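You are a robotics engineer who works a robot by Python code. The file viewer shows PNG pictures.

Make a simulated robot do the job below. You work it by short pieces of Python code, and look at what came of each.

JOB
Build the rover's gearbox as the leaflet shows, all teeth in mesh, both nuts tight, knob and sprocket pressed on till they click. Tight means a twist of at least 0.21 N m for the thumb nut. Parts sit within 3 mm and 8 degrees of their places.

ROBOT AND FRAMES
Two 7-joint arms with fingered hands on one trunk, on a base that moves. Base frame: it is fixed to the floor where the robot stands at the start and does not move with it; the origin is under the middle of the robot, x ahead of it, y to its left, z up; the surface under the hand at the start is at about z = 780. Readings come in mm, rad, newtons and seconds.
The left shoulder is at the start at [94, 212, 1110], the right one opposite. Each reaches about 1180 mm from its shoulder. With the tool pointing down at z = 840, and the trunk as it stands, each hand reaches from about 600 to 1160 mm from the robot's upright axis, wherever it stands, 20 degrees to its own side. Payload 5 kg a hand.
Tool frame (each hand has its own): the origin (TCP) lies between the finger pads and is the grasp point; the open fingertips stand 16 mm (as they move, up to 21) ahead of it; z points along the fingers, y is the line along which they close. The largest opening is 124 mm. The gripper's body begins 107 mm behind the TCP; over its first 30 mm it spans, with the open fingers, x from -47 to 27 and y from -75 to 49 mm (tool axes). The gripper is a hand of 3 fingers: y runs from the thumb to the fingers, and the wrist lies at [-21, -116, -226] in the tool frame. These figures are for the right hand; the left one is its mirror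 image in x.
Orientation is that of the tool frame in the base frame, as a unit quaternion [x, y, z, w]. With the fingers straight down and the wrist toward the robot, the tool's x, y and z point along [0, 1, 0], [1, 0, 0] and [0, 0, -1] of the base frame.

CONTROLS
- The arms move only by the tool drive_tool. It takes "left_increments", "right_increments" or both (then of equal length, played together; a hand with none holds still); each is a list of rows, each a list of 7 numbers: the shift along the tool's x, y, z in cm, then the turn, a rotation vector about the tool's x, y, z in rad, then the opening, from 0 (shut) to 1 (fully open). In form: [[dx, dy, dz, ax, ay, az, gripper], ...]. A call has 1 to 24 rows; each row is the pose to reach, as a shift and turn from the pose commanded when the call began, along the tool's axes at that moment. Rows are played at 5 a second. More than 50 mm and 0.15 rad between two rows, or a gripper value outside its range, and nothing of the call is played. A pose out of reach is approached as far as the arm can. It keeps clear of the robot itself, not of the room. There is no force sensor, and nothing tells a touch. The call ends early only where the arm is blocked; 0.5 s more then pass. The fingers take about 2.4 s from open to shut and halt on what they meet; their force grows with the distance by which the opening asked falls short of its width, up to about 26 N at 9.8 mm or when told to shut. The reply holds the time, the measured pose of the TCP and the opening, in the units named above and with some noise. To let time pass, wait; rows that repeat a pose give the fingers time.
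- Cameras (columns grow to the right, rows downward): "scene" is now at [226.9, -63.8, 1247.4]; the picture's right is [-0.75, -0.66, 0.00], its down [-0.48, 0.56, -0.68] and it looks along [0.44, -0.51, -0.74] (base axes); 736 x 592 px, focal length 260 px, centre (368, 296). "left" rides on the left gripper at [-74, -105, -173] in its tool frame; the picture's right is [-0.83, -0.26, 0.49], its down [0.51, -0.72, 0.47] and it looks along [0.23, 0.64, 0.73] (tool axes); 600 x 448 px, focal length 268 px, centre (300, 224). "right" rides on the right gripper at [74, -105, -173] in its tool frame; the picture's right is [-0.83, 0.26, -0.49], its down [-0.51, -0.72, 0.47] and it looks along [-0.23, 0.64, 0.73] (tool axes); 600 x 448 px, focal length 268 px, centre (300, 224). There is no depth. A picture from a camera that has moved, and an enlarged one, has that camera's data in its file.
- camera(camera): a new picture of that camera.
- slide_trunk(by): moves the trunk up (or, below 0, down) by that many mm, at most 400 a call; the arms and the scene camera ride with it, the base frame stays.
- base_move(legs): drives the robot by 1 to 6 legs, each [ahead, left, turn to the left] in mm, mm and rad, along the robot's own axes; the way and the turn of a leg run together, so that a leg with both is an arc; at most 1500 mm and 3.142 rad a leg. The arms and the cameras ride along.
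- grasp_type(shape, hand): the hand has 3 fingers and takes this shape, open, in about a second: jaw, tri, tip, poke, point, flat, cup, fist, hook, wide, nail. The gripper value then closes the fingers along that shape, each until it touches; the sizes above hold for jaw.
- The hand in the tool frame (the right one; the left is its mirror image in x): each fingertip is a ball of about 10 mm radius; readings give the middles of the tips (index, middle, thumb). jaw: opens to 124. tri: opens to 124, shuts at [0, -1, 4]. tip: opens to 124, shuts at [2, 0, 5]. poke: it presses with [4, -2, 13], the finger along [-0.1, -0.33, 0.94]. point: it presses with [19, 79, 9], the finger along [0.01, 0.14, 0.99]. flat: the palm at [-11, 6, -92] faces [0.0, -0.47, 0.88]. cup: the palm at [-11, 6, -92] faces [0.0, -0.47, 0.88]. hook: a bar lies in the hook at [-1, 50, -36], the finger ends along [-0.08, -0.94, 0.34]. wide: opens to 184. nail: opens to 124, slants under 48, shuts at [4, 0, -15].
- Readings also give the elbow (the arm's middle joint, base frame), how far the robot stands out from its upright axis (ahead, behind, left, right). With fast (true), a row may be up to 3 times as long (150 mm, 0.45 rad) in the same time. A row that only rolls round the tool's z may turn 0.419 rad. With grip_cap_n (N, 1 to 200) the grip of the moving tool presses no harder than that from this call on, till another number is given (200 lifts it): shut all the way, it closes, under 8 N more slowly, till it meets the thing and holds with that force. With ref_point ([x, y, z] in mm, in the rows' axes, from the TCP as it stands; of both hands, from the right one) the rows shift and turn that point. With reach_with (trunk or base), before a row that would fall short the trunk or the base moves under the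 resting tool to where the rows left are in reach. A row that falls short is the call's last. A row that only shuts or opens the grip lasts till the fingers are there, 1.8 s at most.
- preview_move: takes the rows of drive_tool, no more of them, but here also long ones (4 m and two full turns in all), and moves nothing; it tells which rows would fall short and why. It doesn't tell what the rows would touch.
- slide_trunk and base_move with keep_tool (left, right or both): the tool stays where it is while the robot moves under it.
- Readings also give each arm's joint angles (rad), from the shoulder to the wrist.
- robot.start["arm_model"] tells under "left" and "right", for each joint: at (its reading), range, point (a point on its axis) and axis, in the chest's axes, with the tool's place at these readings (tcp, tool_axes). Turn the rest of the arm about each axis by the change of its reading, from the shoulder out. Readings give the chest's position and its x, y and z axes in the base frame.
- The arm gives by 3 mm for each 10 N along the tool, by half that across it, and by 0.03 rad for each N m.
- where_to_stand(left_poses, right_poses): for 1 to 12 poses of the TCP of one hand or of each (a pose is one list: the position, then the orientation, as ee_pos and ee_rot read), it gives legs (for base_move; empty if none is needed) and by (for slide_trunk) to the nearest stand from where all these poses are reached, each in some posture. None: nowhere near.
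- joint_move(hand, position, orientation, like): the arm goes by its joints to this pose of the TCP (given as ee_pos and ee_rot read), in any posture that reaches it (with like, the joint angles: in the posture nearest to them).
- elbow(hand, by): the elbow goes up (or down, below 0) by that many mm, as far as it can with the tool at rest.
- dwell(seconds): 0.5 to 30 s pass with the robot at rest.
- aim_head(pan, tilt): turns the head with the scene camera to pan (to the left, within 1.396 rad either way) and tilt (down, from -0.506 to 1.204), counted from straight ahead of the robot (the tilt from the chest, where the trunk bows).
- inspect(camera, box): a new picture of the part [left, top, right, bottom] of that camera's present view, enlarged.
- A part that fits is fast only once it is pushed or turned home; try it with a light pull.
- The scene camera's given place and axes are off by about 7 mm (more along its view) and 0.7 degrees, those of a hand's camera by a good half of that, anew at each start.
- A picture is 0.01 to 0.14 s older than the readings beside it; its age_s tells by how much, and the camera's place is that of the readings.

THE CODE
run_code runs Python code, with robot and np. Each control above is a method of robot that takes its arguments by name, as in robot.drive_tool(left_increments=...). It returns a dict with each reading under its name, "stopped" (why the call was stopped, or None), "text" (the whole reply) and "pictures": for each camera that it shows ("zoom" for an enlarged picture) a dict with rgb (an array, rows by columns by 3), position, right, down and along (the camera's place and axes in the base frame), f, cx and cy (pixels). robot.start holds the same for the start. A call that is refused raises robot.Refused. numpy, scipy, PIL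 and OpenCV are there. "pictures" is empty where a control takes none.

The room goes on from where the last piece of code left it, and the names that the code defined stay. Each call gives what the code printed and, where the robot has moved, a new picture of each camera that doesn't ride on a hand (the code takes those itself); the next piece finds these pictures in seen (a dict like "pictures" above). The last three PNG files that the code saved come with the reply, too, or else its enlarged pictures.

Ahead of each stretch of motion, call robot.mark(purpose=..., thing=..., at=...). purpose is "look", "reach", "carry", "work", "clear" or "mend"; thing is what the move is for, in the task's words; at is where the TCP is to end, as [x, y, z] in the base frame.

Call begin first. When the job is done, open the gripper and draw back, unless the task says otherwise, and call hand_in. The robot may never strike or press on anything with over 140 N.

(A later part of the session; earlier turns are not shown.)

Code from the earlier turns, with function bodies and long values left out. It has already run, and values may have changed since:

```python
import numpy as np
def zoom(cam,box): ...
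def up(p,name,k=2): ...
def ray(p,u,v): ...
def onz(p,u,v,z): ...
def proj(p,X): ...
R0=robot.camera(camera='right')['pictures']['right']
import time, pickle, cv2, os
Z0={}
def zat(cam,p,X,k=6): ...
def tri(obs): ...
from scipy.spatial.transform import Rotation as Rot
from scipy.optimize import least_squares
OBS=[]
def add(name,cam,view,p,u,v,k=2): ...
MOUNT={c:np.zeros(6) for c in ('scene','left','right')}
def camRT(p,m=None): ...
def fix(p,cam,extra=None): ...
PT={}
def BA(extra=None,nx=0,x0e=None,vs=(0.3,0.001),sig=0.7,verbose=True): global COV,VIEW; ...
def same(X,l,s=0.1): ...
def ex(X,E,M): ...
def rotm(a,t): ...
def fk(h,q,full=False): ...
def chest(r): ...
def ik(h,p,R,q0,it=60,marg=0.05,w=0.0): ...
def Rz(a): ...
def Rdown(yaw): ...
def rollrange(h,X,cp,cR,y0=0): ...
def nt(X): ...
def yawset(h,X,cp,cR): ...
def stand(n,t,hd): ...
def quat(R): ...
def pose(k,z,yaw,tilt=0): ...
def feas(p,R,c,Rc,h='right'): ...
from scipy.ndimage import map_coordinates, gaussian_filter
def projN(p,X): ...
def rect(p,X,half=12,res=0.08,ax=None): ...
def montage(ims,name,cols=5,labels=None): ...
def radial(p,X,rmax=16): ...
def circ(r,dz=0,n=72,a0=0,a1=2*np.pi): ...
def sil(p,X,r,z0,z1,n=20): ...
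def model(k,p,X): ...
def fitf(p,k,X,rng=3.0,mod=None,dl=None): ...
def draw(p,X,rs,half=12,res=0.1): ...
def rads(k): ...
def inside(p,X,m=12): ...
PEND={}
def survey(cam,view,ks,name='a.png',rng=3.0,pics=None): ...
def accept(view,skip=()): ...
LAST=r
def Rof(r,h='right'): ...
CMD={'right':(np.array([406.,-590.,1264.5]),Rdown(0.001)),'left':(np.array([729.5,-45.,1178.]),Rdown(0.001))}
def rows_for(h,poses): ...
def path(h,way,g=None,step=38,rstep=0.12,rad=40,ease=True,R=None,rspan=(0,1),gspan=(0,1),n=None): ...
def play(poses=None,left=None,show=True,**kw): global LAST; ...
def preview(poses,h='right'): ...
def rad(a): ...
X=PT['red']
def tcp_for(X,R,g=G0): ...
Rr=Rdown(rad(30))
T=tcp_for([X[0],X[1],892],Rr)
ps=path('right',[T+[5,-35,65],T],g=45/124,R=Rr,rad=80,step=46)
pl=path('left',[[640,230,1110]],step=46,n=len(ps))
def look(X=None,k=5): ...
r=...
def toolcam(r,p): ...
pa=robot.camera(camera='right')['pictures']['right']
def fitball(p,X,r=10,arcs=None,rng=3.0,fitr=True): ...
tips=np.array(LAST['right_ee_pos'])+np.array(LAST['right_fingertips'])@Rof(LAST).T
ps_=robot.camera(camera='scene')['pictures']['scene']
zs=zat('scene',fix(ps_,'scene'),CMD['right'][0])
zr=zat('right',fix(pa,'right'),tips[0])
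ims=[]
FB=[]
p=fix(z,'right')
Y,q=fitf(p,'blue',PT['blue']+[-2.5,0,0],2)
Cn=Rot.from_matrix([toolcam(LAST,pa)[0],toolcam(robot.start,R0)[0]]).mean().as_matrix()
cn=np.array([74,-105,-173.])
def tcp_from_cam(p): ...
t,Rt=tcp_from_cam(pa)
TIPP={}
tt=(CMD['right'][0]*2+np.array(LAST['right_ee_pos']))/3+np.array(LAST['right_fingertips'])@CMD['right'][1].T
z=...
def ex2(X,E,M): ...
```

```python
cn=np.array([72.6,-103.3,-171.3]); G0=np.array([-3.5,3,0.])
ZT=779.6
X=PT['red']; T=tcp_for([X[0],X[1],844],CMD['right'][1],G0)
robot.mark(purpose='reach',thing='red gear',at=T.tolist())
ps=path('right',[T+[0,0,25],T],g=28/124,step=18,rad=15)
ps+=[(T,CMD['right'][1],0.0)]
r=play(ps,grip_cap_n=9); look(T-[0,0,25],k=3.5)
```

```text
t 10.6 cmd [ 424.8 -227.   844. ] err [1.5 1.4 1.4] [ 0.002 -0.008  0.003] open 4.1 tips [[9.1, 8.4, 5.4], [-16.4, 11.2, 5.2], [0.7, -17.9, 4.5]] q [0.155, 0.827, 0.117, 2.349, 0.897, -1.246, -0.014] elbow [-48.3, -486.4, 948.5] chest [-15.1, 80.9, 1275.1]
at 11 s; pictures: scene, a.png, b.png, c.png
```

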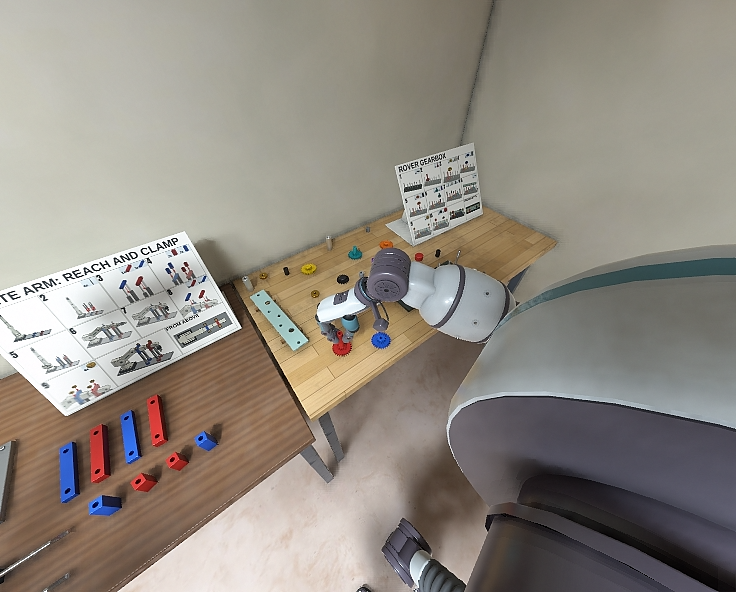

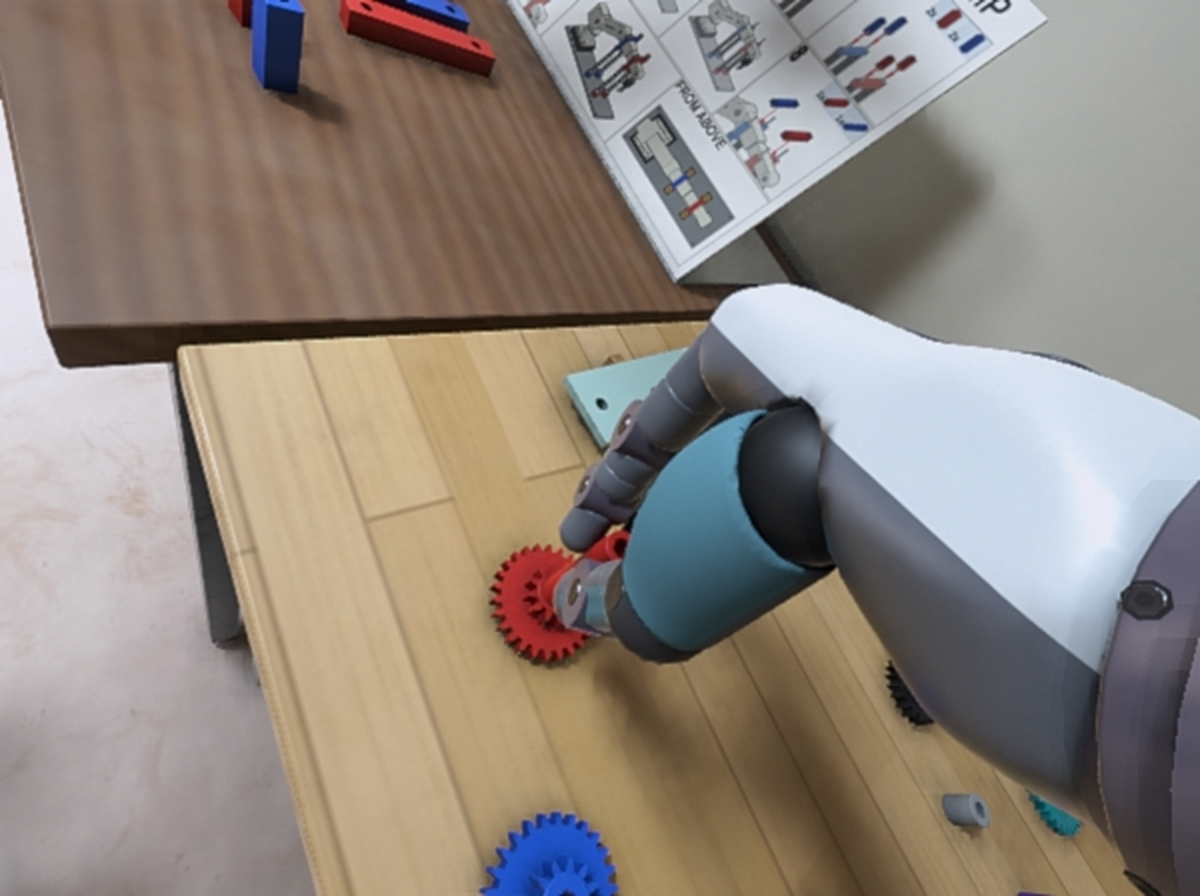

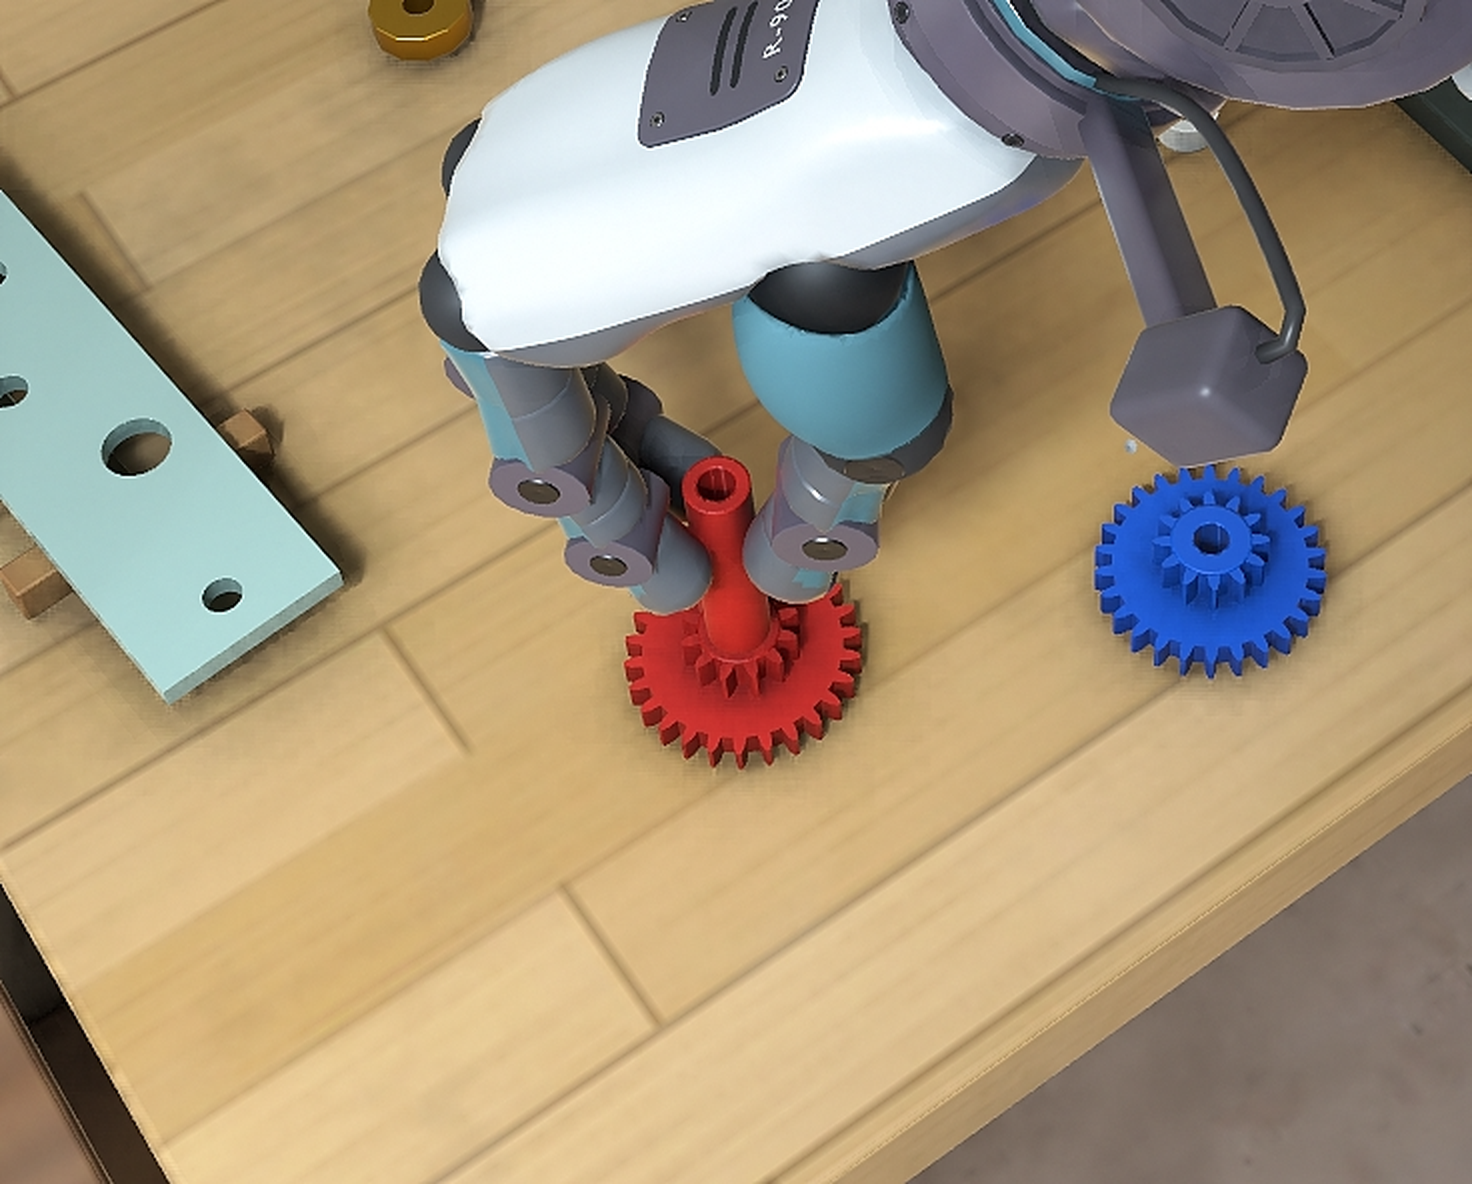

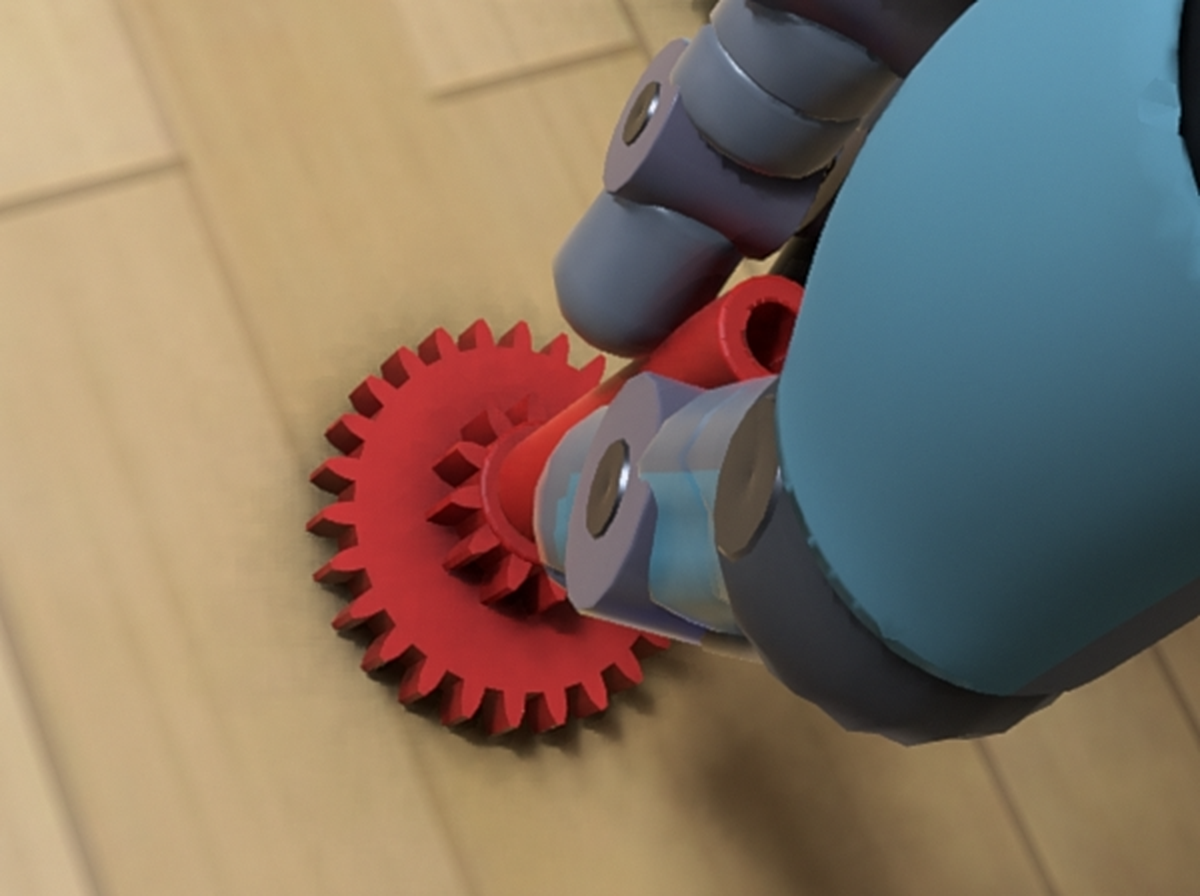

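```python
pa=robot.camera(camera='right')['pictures']['right']; ps_=robot.camera(camera='scene')['pictures']['scene']
t,Rt=tcp_from_cam(pa); print('cam-derived - cmd',t-CMD['right'][0],Rot.from_matrix(Rt@CMD['right'][1].T).as_rotvec())
Xw=np.r_[PT['red'][:2],ZT+7]
zr=zat('right',fix(pa,'right'),Xw+[0,0,15],5); zs=zat('scene',fix(ps_,'scene'),Xw+[0,0,30])
def grid(im,half,res,rs):
    im=im.copy(); n=im.shape[0]
    for r in rs: cv2.circle(im,(int((n/2-.5)*16),int((n/2-.5)*16)),int(r/res*16),(0,255,0),1,cv2.LINE_AA,4)
    return im
Xb=PT['blue']
s3=fix(Z0['s3'],'scene',VIEW['scene0'])
ims=[grid(rect(fix(zr,'right'),Xw,32,.1),32,.1,[23,28]),grid(rect(fix(zs,'scene'),Xw,32,.1),32,.1,[23,28]),grid(rect(s3,Xb-[0,0,11],32,.1),32,.1,[23,28]),grid(rect(s3,Xb-[0,0,.5],16,.05),16,.05,[9.5,14])]
montage(ims,'a.png',2)
survey('right','right4',['blue','h7','grey1'],'b.png',3.0)
_=survey('scene','scene4',['red','blue','h7','h6','h5','h4','h1','yellow','black1','nut1'],'c.png',3.0)
```

```text
cam-derived - cmd [0.09421249 1.92621621 2.29145138] [ 0.00224266 -0.00645921  0.0017544 ]
at 11 s; pictures: a.png, b.png, c.png
```

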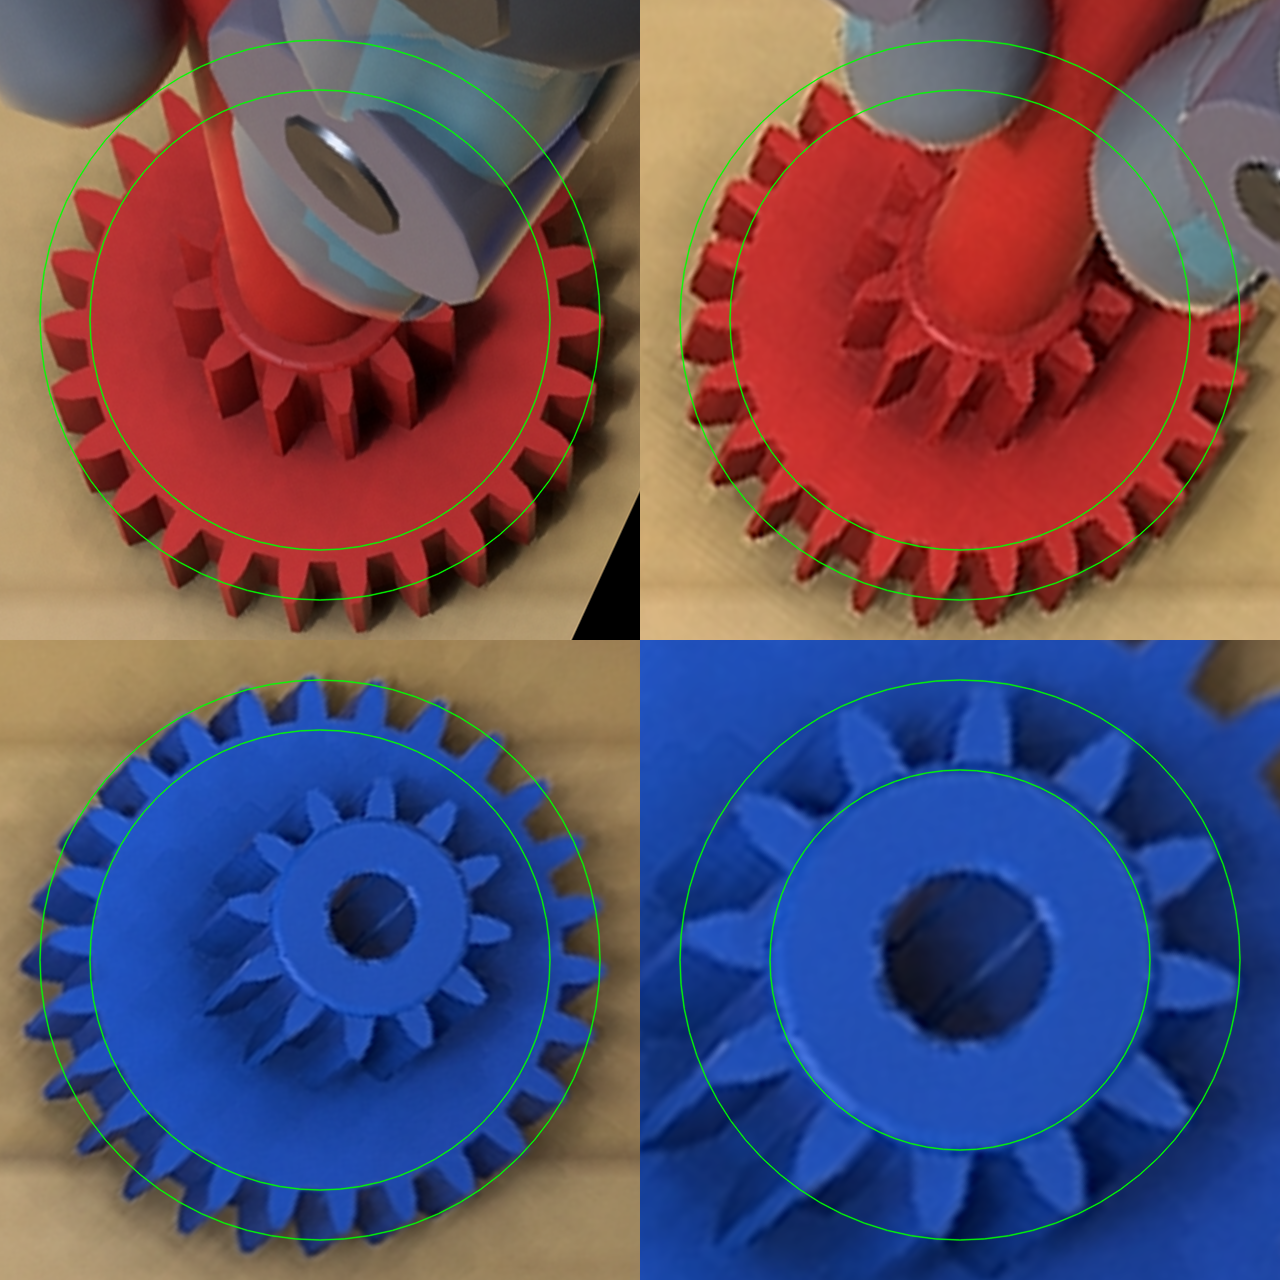

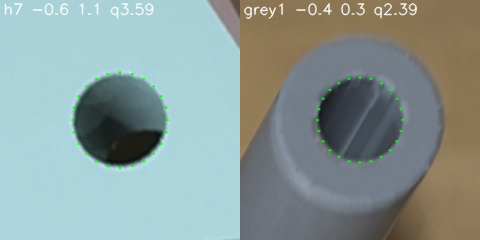

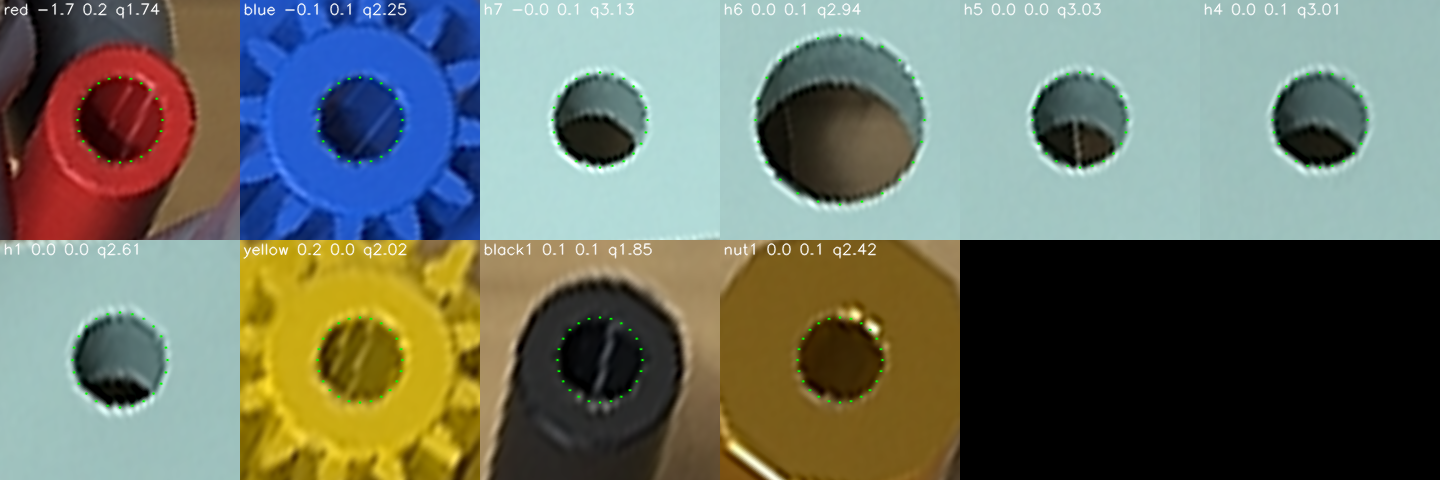

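```python
def ring(r,z,n,inner=False):
    th=(np.arange(n)+.5)/n*2*np.pi; N=np.stack([np.cos(th),np.sin(th),0*th],-1)
    return N*r+[0,0,z],(-N if inner else N),np.stack([-N[:,1],N[:,0],0*th],-1)
def teeth(n,z,prof,root=None):
    P=[];N=[];T=[]
    for i in range(n):
        R=Rz(2*np.pi*i/n)
        for (r0,w0),(r1,w1) in zip(prof[:-1],prof[1:]):
            for s in (1,-1):
                t=np.array([r1-r0,s*(w1-w0),0]); t/=np.linalg.norm(t)
                P.append(R@[(r0+r1)/2,s*(w0+w1)/2,z]); T.append(R@t); N.append(R@(s*np.array([-t[1],t[0],0])))
        if root:
            R=Rz(2*np.pi*(i+.5)/n); P.append(R@[root,0,z]); N.append(R@[1,0,0]); T.append(R@[0,1,0])
    return np.array(P),np.array(N),np.array(T)
def poly(n,ap,z,m=3):
    P=[];N=[];T=[]
    for i in range(n):
        R=Rz(2*np.pi*i/n)
        for s in np.linspace(-.6,.6,m): P.append(R@[ap,s*ap*np.tan(np.pi/n),z]); N.append(R@[1,0,0]); T.append(R@[0,1,0])
    return np.array(P),np.array(N),np.array(T)
WP=[(24,1.55),(25.3,1.47),(26.5,1.15),(27.7,0.65)]; PP=[(10,1.35),(11.3,1.38),(12.5,1.05),(13.7,.5)]
HT=dict(red=78,teal=42,yellow=18,blue=18,orange=18,w1=9,w2=9,grey1=18,grey2=18,black1=27,black2=27,purple=36,post1=56,post2=56,nut1=14,nut2=14,knob=17,sprocket=17.6)
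def sil3(o,r,z0,z1,n):
    d=np.array([o[0],o[1],0.]); D=np.linalg.norm(d); d/=D; s=np.array([-d[1],d[0],0]); c=min(r/D,.9); zs=np.linspace(z0,z1,n)[:,None]*[0,0,1]
    n1=d*c+s*np.sqrt(1-c*c); n2=d*c-s*np.sqrt(1-c*c)
    return np.r_[zs+n1*r,zs+n2*r],np.r_[np.tile(n1,(n,1)),np.tile(n2,(n,1))],np.tile([0,0,1.],(2*n,1))
def nearhalf(E,o,c=0.3):
    d=np.array([o[0],o[1],0.]); d/=np.linalg.norm(d); m=E[1]@d>c; return tuple(e[m] for e in E)
def emodel(k,o):
    """edges in the part's frame (origin: bottom centre); o: camera in that frame. Returns P,N,T,group"""
    H=HT[k]; L=[]
    if k in('red','teal','yellow','blue','orange'):
        L.append(teeth(26,8,WP,23.5)+(0,)); L.append(teeth(12,17.3,PP)+(1,))
        L.append(ring(4.25,H,36,True)+(0,))
        if H>20: L+=[ring(7.45,H-.1,36)+(0,),sil3(o,7.5,22,H-3,int(H/4))+(0,)]
        else: L.append(ring(9.45,H-.1,24)+(0,))
    elif k[:3]=='nut': L=[ring(4.3,H,36,True)+(0,),poly(12,13.55,H-.3)+(0,)]
    elif k=='knob': L=[poly(12,13.55,H-1)+(0,),nearhalf(poly(12,13.55,0),o)+(0,)]
    else:
        r=10 if k[:4]=='post' else 8.5
        L=[ring(4.25,H,36,True)+(0,),ring(r-.05,H-.1,48)+(0,),sil3(o,r,1,H-1,max(4,int(H/2.5)))+(0,),nearhalf(ring(r-.05,0.1,60),o)+(0,)]
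    return [np.concatenate([l[i] for l in L]) for i in range(3)]+[np.concatenate([np.full(len(l[0]),l[3]) for l in L])]
def iscol(k,v):
    v=np.asarray(v,np.float32); hsv=cv2.cvtColor((v/255).reshape(-1,1,3),cv2.COLOR_RGB2HSV).reshape(-1,3); h,s,b=hsv.T
    if k in('red','knob'): return ((h<12)|(h>345))&(s>.5)
    if k=='blue': return (h>212)&(h<240)&(s>.55)
    if k=='yellow': return (h>45)&(h<65)&(s>.65)
    if k=='orange': return (h>12)&(h<32)&(s>.72)
    if k=='teal': return (h>168)&(h<192)&(s>.55)
    if k=='purple': return (h>255)&(h<290)&(s>.45)
    if k[:3]=='nut': return (h>25)&(h<55)&(s>.65)
    if k[:5]=='black' or k=='sprocket': return (b<.25)
    if k[0]=='w': return (s<.25)&(b>.4)
    if k=='plate': return (h>150)&(h<200)&(s<.4)&(b>.35)
    return s<.4
def samp(im,uv): return np.stack([map_coordinates(im[...,c],[uv[...,1]-.5,uv[...,0]-.5],order=1,mode='nearest') for c in range(3)],-1)
def partPts(x,P,grp,ph):
    P=P.copy(); m=grp==1
    if m.any(): P[m]=P[m]@Rz(ph).T
    return P@(Rot.from_rotvec([x[3],x[4],0]).as_matrix()@Rz(x[5])).T+x[:3]
def edges(k,p,x,ph,w):
    R=Rot.from_rotvec([x[3],x[4],0]).as_matrix()@Rz(x[5]); P,N,T,g=emodel(k,R.T@(p['position']-x[:3]))
    u=projN(p,partPts(x,P,g,ph)); t=projN(p,partPts(x,P+T*.1,g,ph))-u; nn=projN(p,partPts(x,P+N*.1,g,ph))-u
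    t/=np.linalg.norm(t,axis=1)[:,None]; n=np.stack([-t[:,1],t[:,0]],-1); n*=np.sign((n*nn).sum(1))[:,None]
    ppm=p['f']/((x[:3]-p['position'])@p['along']); W=max(w*ppm,1.2); s=np.arange(-W,W+.01,.25)
    if 'sm' not in p: p['sm']=gaussian_filter(p['rgb'].astype(np.float32),(.7,.7,0))
    G=u[:,None]+s[None,:,None]*n[:,None]; gr=np.linalg.norm(samp(p['sm'],G+n[:,None]*.8)-samp(p['sm'],G-n[:,None]*.8),axis=-1)
    i=(gr*np.exp(-.35*(s/W)**2)).argmax(1); gm=gr[np.arange(len(i)),i]; e=u+s[i,None]*n
    h_,w_=p['rgb'].shape[:2]
    ok=(i>0)&(i<len(s)-1)&(gm>5)&iscol(k,samp(p['sm'],e-n*max(1.5,.5*ppm)))&(e[:,0]>3)&(e[:,0]<w_-3)&(e[:,1]>3)&(e[:,1]<h_-3)
    return P[ok],g[ok],e[ok],n[ok],np.clip(gm[ok]/25,.3,1)
VS={'right':np.array([.8]*3+[.002]*3),'left':np.array([.8]*3+[.002]*3),'scene':np.array([.3]*3+[.0005]*3)}
def lmres(cam,lms,dv):
    return np.concatenate([(proj(fix(o[3],cam,dv),PT[o[0]])-[o[4],o[5]])/(0.3+0.12*o[3]['f']/np.linalg.norm(PT[o[0]]-o[3]['position'])) for o in lms]+[dv/VS[cam]])
def pnp(cam,lms):
    s=least_squares(lambda d:lmres(cam,lms,d),np.zeros(6),x_scale=VS[cam],loss='cauchy',f_scale=3)
    return s.x,{o[0]:round(float(np.hypot(*s.fun[2*i:2*i+2])),1) for i,o in enumerate(lms)}
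def fitpart(k,views,x0,sd,ph=0.,ws=(1.2,.8,.5,.4),name='a.png',half=None,xin=None):
    """views: list of (cam, raw zoom, landmarks)"""
    x=np.array(x0 if xin is None else xin,float); dv=[pnp(c,l)[0] for c,z,l in views]; sd=np.array(sd,float); nv=len(views)
    for c,z,l in views:
        if 'sm' not in z: z['sm']=gaussian_filter(z['rgb'].astype(np.float32),(.7,.7,0))
    for w in ws:
        Es=[edges(k,fix(z,c,d),x,ph,w) for (c,z,l),d in zip(views,dv)]
        def res(y):
            r=[(y[:6]-x0)/sd,[(y[6]-ph)/.2]]
            for j,((c,z,l),E) in enumerate(zip(views,Es)):
                d=y[7+6*j:13+6*j]; p=fix(z,c,d); ppm=p['f']/((x[:3]-p['position'])@p['along'])
                r+=[lmres(c,l,d),((projN(p,partPts(y[:6],E[0],E[1],y[6]))-E[2])*E[3]).sum(1)*E[4]/(0.4+0.12*ppm)]
            return np.concatenate(r)
        s=least_squares(res,np.r_[x,ph,np.concatenate(dv)],x_scale=np.r_[1,1,1,.02,.02,.02,.02,np.concatenate([VS[v[0]] for v in views])],loss='cauchy',f_scale=1.5)
        x=s.x[:6]; ph=s.x[6]; dv=[s.x[7+6*j:13+6*j] for j in range(nv)]
    cov=np.linalg.inv(s.jac.T@s.jac); ims=[]
    for (c,z,l),d,E in zip(views,dv,Es):
        p=fix(z,c,d); R=Rot.from_rotvec([x[3],x[4],0]).as_matrix()@Rz(x[5]); P,N,T,g=emodel(k,R.T@(p['position']-x[:3]))
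        u=projN(p,partPts(x,P,g,ph)); lo=u.min(0); hi=u.max(0); cc=(lo+hi)/2; hw=(half or (hi-lo).max()*.62+18); sc=350/hw
        M=np.array([[sc,0,350-sc*(cc[0]-.5)],[0,sc,350-sc*(cc[1]-.5)]]); im=cv2.warpAffine(z['rgb'],M,(700,700),flags=cv2.INTER_CUBIC)
        for a in u: cv2.circle(im,tuple(((a-cc)*sc*16+350*16).astype(int).tolist()),14,(255,255,255),-1,cv2.LINE_AA,4)
        for a in projN(p,partPts(x,E[0],E[1],ph)): cv2.circle(im,tuple(((a-cc)*sc*16+350*16).astype(int).tolist()),20,(0,255,0),-1,cv2.LINE_AA,4)
        ims.append(im)
    if name: montage(ims,name,2)
    print(k,'pos',x[:3].round(2),'tilt deg',np.degrees(x[3:5]).round(2),'phase',np.degrees([x[5],ph]).round(1),'sd',np.sqrt(np.diag(cov))[:3].round(2),np.degrees(np.sqrt(np.diag(cov))[3:5]).round(2),'n',[len(E[0]) for E in Es])
    return dict(x=x,ph=ph,dv=dv,cams=[camRT(z,MOUNT[c]+d) for (c,z,l),d in zip(views,dv)])
def phase(k,p,C,n,z,prof,root=None,rng=1.5):
    P,N,T=teeth(n,z,prof,root); best=None
    if 'sm' not in p: p['sm']=gaussian_filter(p['rgb'].astype(np.float32),(.7,.7,0))
    g=np.arange(-rng,rng+.01,.5); S=np.stack(np.meshgrid(g,g,[0]),-1).reshape(-1,1,3)
    for a in np.arange(24)/24*2*np.pi/n:
        G=C+P@Rz(a).T+S; Nn=N@Rz(a).T
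        s=np.sqrt(np.linalg.norm(samp(p['sm'],projN(p,G+Nn*.35))-samp(p['sm'],projN(p,G-Nn*.35)),axis=-1)+2).mean(1)
        if best is None or s.max()>best[0]: best=(s.max(),a,S[s.argmax(),0])
    return best
C=np.r_[PT['red'][:2],ZT]
lr=list(PEND['right4'].values()); ls=[o for k,o in PEND['scene4'].items() if k!='red']
b=phase('red',fix(zr,'right'),C,26,8,WP,23.5); b2=phase('red',fix(zr,'right'),C+b[2],12,17.3,PP,None,.5); print(b,b2)
F=fitpart('red',[('right',zr,lr),('scene',zs,ls)],np.r_[C+b[2]*.5,0,0,b[1]],[2,2,1,.03,.03,.2],ph=b2[1]-b[1])
print(F['dv'], F['x'][:3]-C)
```

```text
(np.float32(7.5761275), np.float64(0.15103810834566314), array([-1.,  0.,  0.])) (np.float32(5.5475006), np.float64(0.02181661564992912), array([0. , 0.5, 0. ]))
red pos [ 429.08 -229.8   779.64] tilt deg [-0.9  -1.07] phase [ 8.2 -9.1] sd [0.2  0.16 0.34] [0.04 0.05] n [226, 271]
[array([ 0.64766908,  0.88414363,  1.15050167,  0.00049578,  0.00113581, -0.00034468]), array([-0.01159898, -0.08367491, -0.01470289, -0.00016427,  0.00007157,  0.00017705])] [-0.05768755 -1.22652481  0.04316236]
at 11 s; pictures: a.png
```

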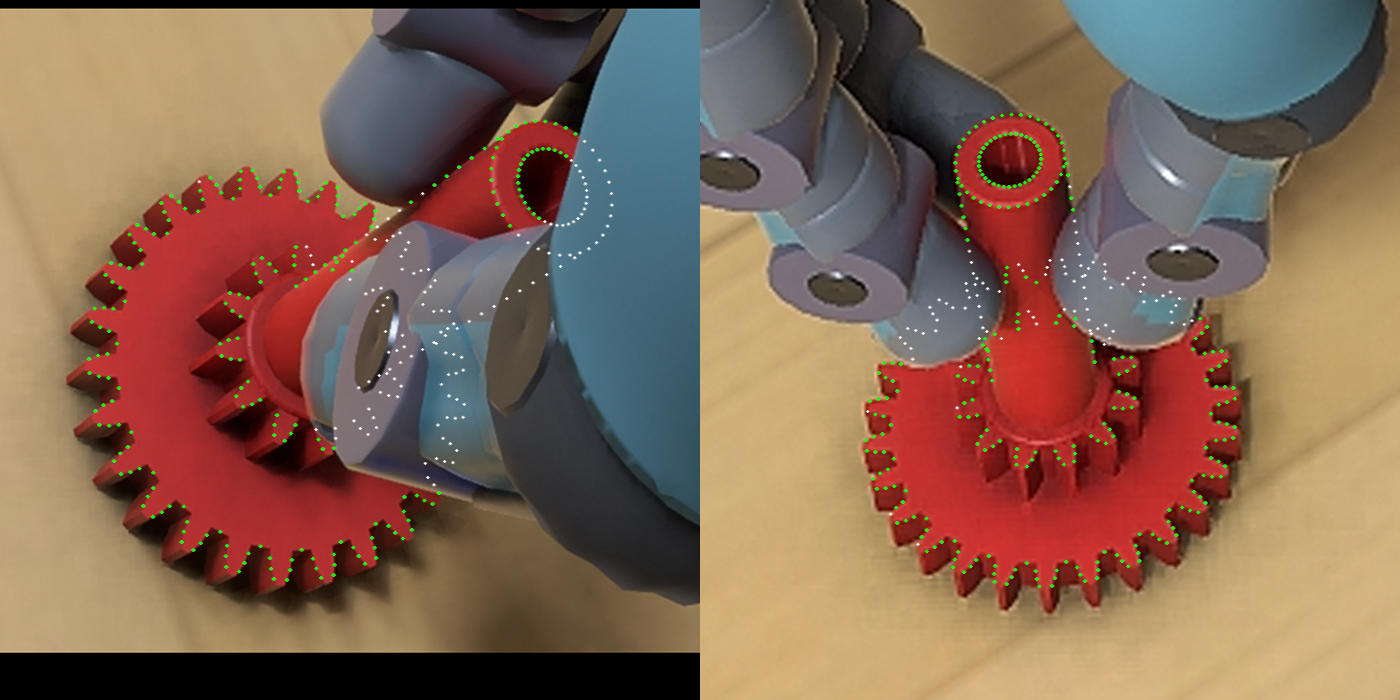

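```python
T=CMD['right'][0]; Rt=CMD['right'][1]
zb=fix(zat('scene',fix(ps_,'scene'),T-[0,0,25],6),'scene'); zc=fix(zat('right',fix(pa,'right'),T-[0,0,25],3.5),'right',F['dv'][0])
def totool(X): return (Rt.T@(X-T)).round(1)
for n,a,b in [('iDIP',(606,564),(641,112)),('tIP',(824,548),(608,487)),('tMCP',(872,470),(745,480))]:
    X,e=tri([(zb,a[0]/2,a[1]/2),(zc,b[0]/2,b[1]/2)]); print(n,totool(X),e)
X,e=tri([(zb,540/2,490/2),(fix(pa,'right',F['dv'][0]),625/2,432/2)]); print('iPIP',totool(X),e)
def Rpart(x): return Rot.from_rotvec([x[3],x[4],0]).as_matrix()@Rz(x[5])
HOLD={}
def sethold(k,F):
    T,Rt=CMD['right']; x=F['x']; Rc,o=F['cams'][0]
    HOLD.update(k=k,p=Rt.T@(x[:3]-T),R=Rt.T@Rpart(x),ph=F['ph'],pc=Rc.T@(x[:3]-o),Rc=Rc.T@Rpart(x))
    print('in tool',HOLD['p'].round(2),'axis',HOLD['R'][:,2].round(3))
def toolfor(B,yaw):
    """tool pose that holds the part upright with its bottom centre at B"""
    R=Rdown(yaw); a=R@HOLD['R'][:,2]; c=np.cross(a,[0,0,1]); R=Rot.from_rotvec(c/max(np.linalg.norm(c),1e-9)*np.arccos(np.clip(a[2],-1,1))).as_matrix()@R
    return np.array(B,float)-R@HOLD['p'],R
sethold('red',F)
B=PT['A1']+[0,0,6]; T2,R2=toolfor(B,rad(20))
ps=path('right',[np.r_[T[:2],T2[2]+35],T2+[0,0,35],T2],R=R2,rad=[70,35],step=36,rspan=(.1,.85)); print(len(ps))
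robot.mark(purpose='carry',thing='red gear',at=T2.tolist())
r=play(ps); look(B,k=3)
```

```text
iDIP [ 20.5  19.9 -12.2] [0.29, 0.29]
tIP [ 13.1 -26.7 -20.3] [0.18, 0.18]
tMCP [ 17.  -40.  -58.3] [0.27, 0.27]
iPIP [ 20.7  31.2 -37.8] [0.11, 0.11]
in tool [-4.53  2.34 64.36] axis [ 0.023 -0.008 -1.   ]
15
t 14.2 cmd [ 377.6 -527.7  929.2] err [ 1.   1.9 -0.8] [-0.001 -0.001  0.004] open 2.3 tips [[9.1, 8.4, 5.4], [-16.4, 8.6, 5.5], [0.0, -13.0, 3.5]] q [-0.035, 0.808, 0.845, 2.026, 1.332, -1.463, -0.45] elbow [-114.4, -494.3, 979.4] chest [-15.1, 81.0, 1275.0]
at 14 s; pictures: scene, a.png, b.png, c.png
```

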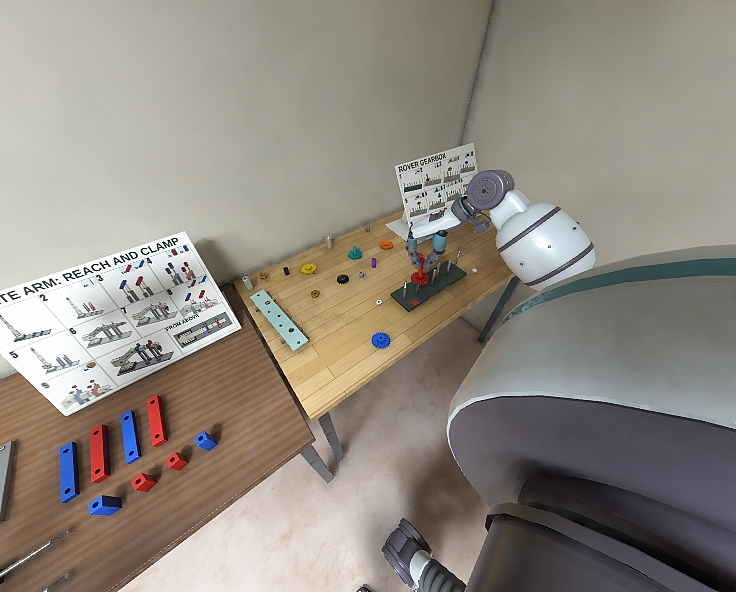

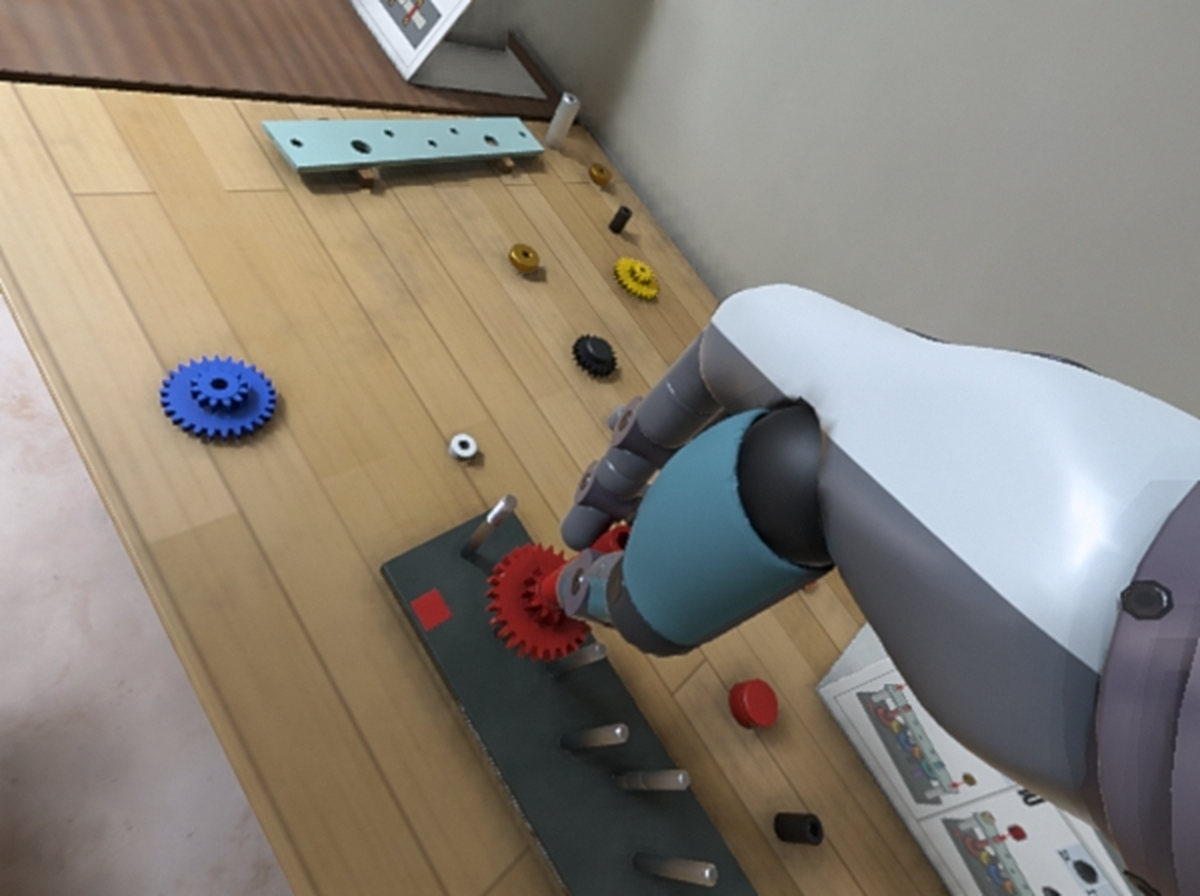

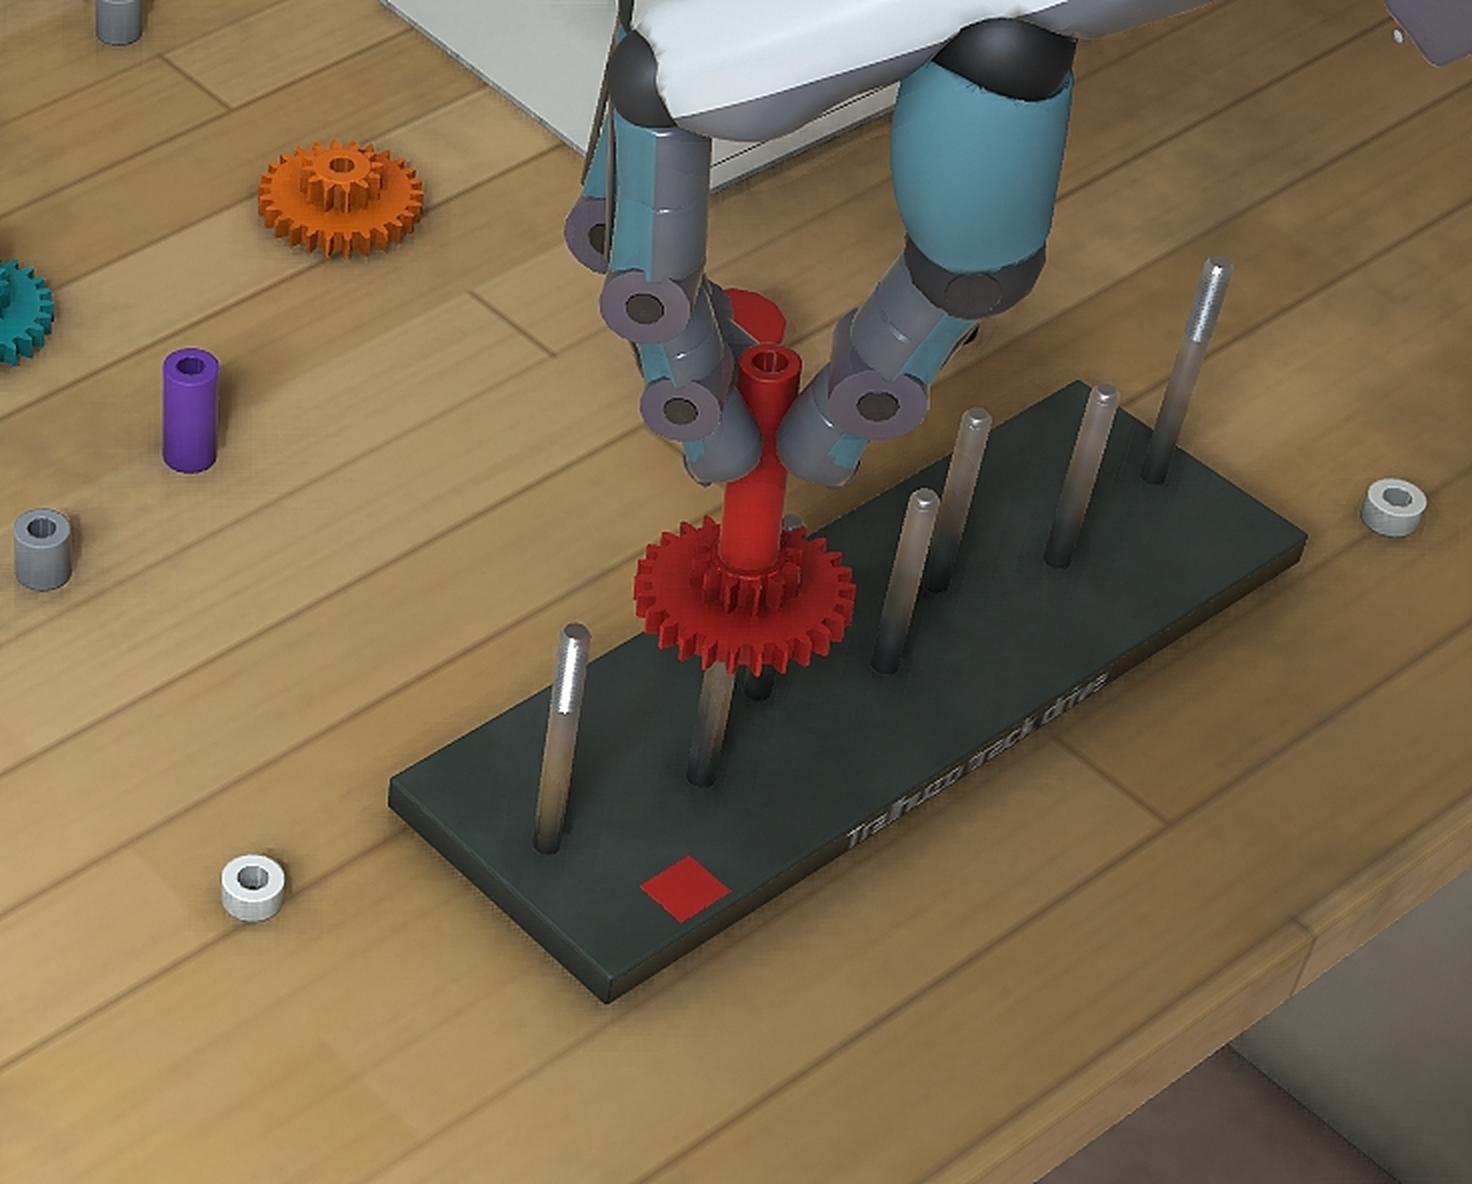

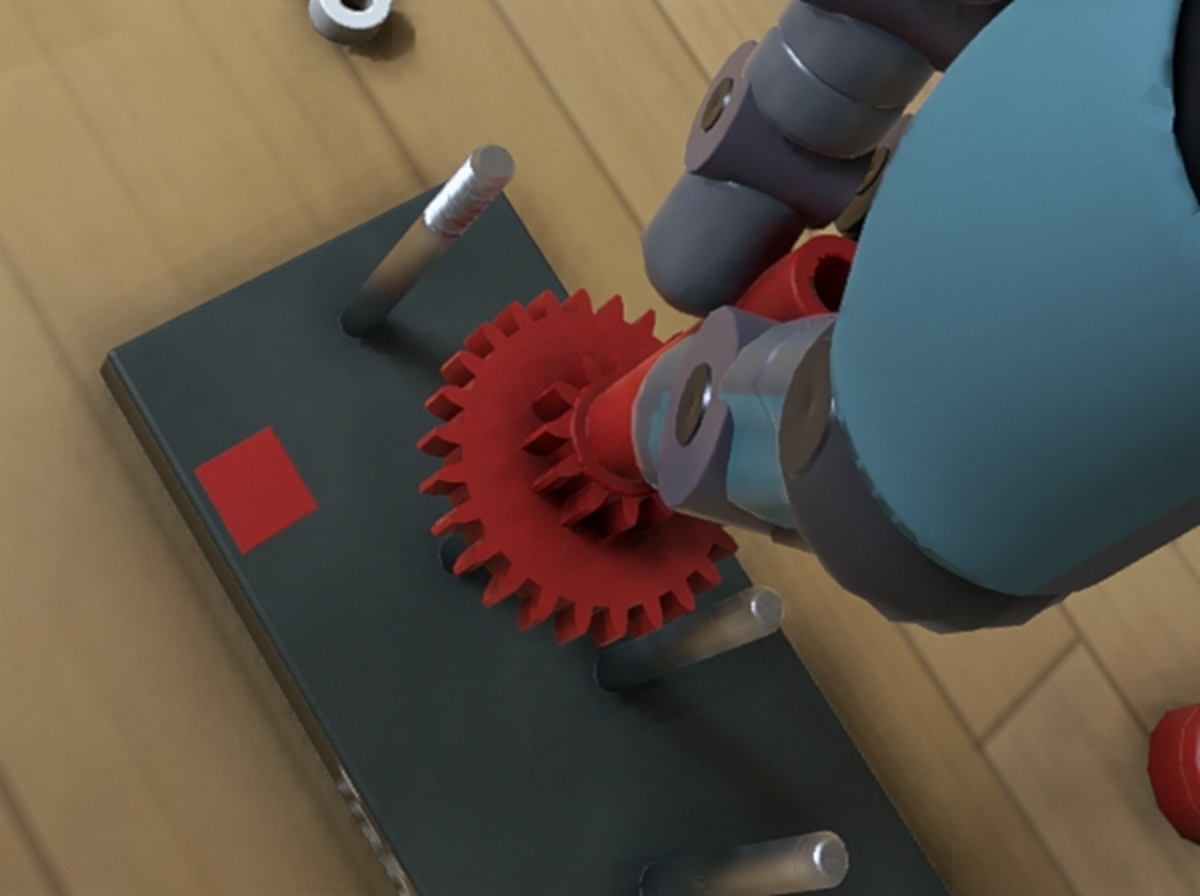

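```python
NV=[5]
FREE=['blue','yellow','orange','teal','w1','w2','grey1','grey2','black1','black2','purple','post1','post2','nut1','nut2','h7','h6','h4','h1']
def lms_auto(cam,view,ks,name,qmin=1.6):
    full=robot.camera(camera=cam)['pictures'][cam]; pics=[]; out=[]; ims=[]; lab=[]; rng=3.0
    cand=[]
    for k in ks:
        X=PT[k]
        if not inside(fix(full,cam),X,7): continue
        z=next((c for c in pics if inside(fix(c,cam),X,13)),None)
        if z is None: z=zat(cam,fix(full,cam),X); pics.append(z)
        p=fix(z,cam); Y,q=fitf(p,k,X,3.4 if cam!='scene' else 2.0); cand.append((k,z,Y,q))
    mk=lambda k,z,uv:(k,cam,view,{a:b for a,b in z.items() if a not in('rgb','sm')},*uv)
    good=[mk(k,z,proj(fix(z,cam),Y)) for k,z,Y,q in cand if q>(qmin+.2 if cam!='scene' else qmin-.2)]
    dv,e=pnp(cam,good)
    for k,z,Y,q in cand:
        p=fix(z,cam,dv); Y,q=fitf(p,k,PT[k],2.0); d=np.linalg.norm(Y-PT[k]); ok=q>1.3 and d<0.9
        if ok: out.append(mk(k,z,proj(p,Y)))
        ims.append(draw(p,Y,rads(k),10,.1)); lab.append('%s%s %.1f %.1f q%.1f'%('' if ok else 'X ',k,*(Y-PT[k])[:2],q))
    PEND[view]={o[0]:o for o in out}
    if name and ims: montage(ims,name,7,lab)
    return full,out
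def measure(k,pins,sd=(3,3,3,.05,.05,.3),x0=None,ws=(2,1.4,1,.7,.5,.4),search=True):
    NV[0]+=1; T,Rt=CMD['right']
    fr,lr=lms_auto('right','right%d'%NV[0],pins+FREE,'b.png'); fs,ls=lms_auto('scene','scene%d'%NV[0],[s for s in pins if s=='S1']+FREE,None)
    if x0 is None:
        R=Rt@HOLD['R']; a=R[:,2]; tl=np.cross([0,0,1],a); Ry=Rot.from_rotvec(-tl).as_matrix()@R
        x0=np.r_[T+Rt@HOLD['p'],tl[:2],np.arctan2(Ry[1,0],Ry[0,0])]
    x0=np.array(x0,float); C=x0[:3]+[0,0,HT[k]*.4]
    zr=zat('right',fix(fr,'right'),C,5 if k=='red' else 6); zs=zat('scene',fix(fs,'scene'),C); ph=HOLD.get('ph',0.); xin=x0.copy()
    dr=pnp('right',lr)[0]; ds=pnp('scene',ls)[0]; print('lm',len(lr),len(ls),'dv',dr.round(3))
    if search:
        pr,pc=fix(zr,'right',dr),fix(zs,'scene',ds)
        for p in (pr,pc): p['sm']=gaussian_filter(p['rgb'].astype(np.float32),(1.2,1.2,0))
        gear=k in('red','teal','yellow','blue','orange'); g=np.arange(-4.5,4.6,.5); S=np.stack(np.meshgrid(g,g,[-1.5,0,1.5]),-1).reshape(-1,1,3); best=None
        for a in (np.arange(-5,5)/10*2*np.pi/26 if gear else np.arange(-4,4)/8*np.pi/6 if k[:3] in('nut','kno') else [0]):
            x=x0+[0,0,0,0,0,a]; s=0
            for p in (pr,pc):
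                P,N,_,gp=emodel(k,Rpart(x).T@(p['position']-x[:3])); m=(gp==0)&((P[:,2]<20)|(k!='red')); P,N=P[m][::2 if gear else 1],N[m][::2 if gear else 1]
                G=P@Rpart(x).T+x[:3]+S; Nn=N@Rpart(x).T; vi=samp(p['sm'],projN(p,G-Nn*.5))
                s=s+(np.sqrt(np.linalg.norm(samp(p['sm'],projN(p,G+Nn*.5))-vi,axis=-1)+2)*iscol(k,vi).reshape(vi.shape[:2])).mean(1)
            if best is None or s.max()>best[0]: best=(s.max(),x+np.r_[S[s.argmax(),0],0,0,0])
        xin=best[1]; ws=ws[2:]
        if gear and ('ph' not in HOLD or HOLD.get('k')!=k):
            ph=phase(k,pr,xin[:3],12,17.3,PP,None,.5)[1]-xin[5]
    F=fitpart(k,[('right',zr,lr),('scene',zs,ls)],x0,sd,ph=ph,ws=ws,xin=xin); F['pics']=(zr,zs,fr,fs); F['lms']=(lr,ls)
    sethold(k,F); return F
F=measure('red',['S1','A2','A3','A4','A5','S2'])
print(F['x'][:3]-PT['A1'])
```

```text
lm 17 19 dv [-0.726 -1.219  1.603  0.001  0.001 -0.001]
red pos [ 377.82 -528.38  862.76] tilt deg [0.01 1.31] phase [ -7.8 -10.3] sd [0.11 0.11 0.19] [0.06 0.08] n [185, 237]
in tool [-2.25  0.55 66.37] axis [ 0.015  0.013 -1.   ]
[-2.49623396  1.57315496  4.05440471]
at 14 s; pictures: b.png, a.png
```

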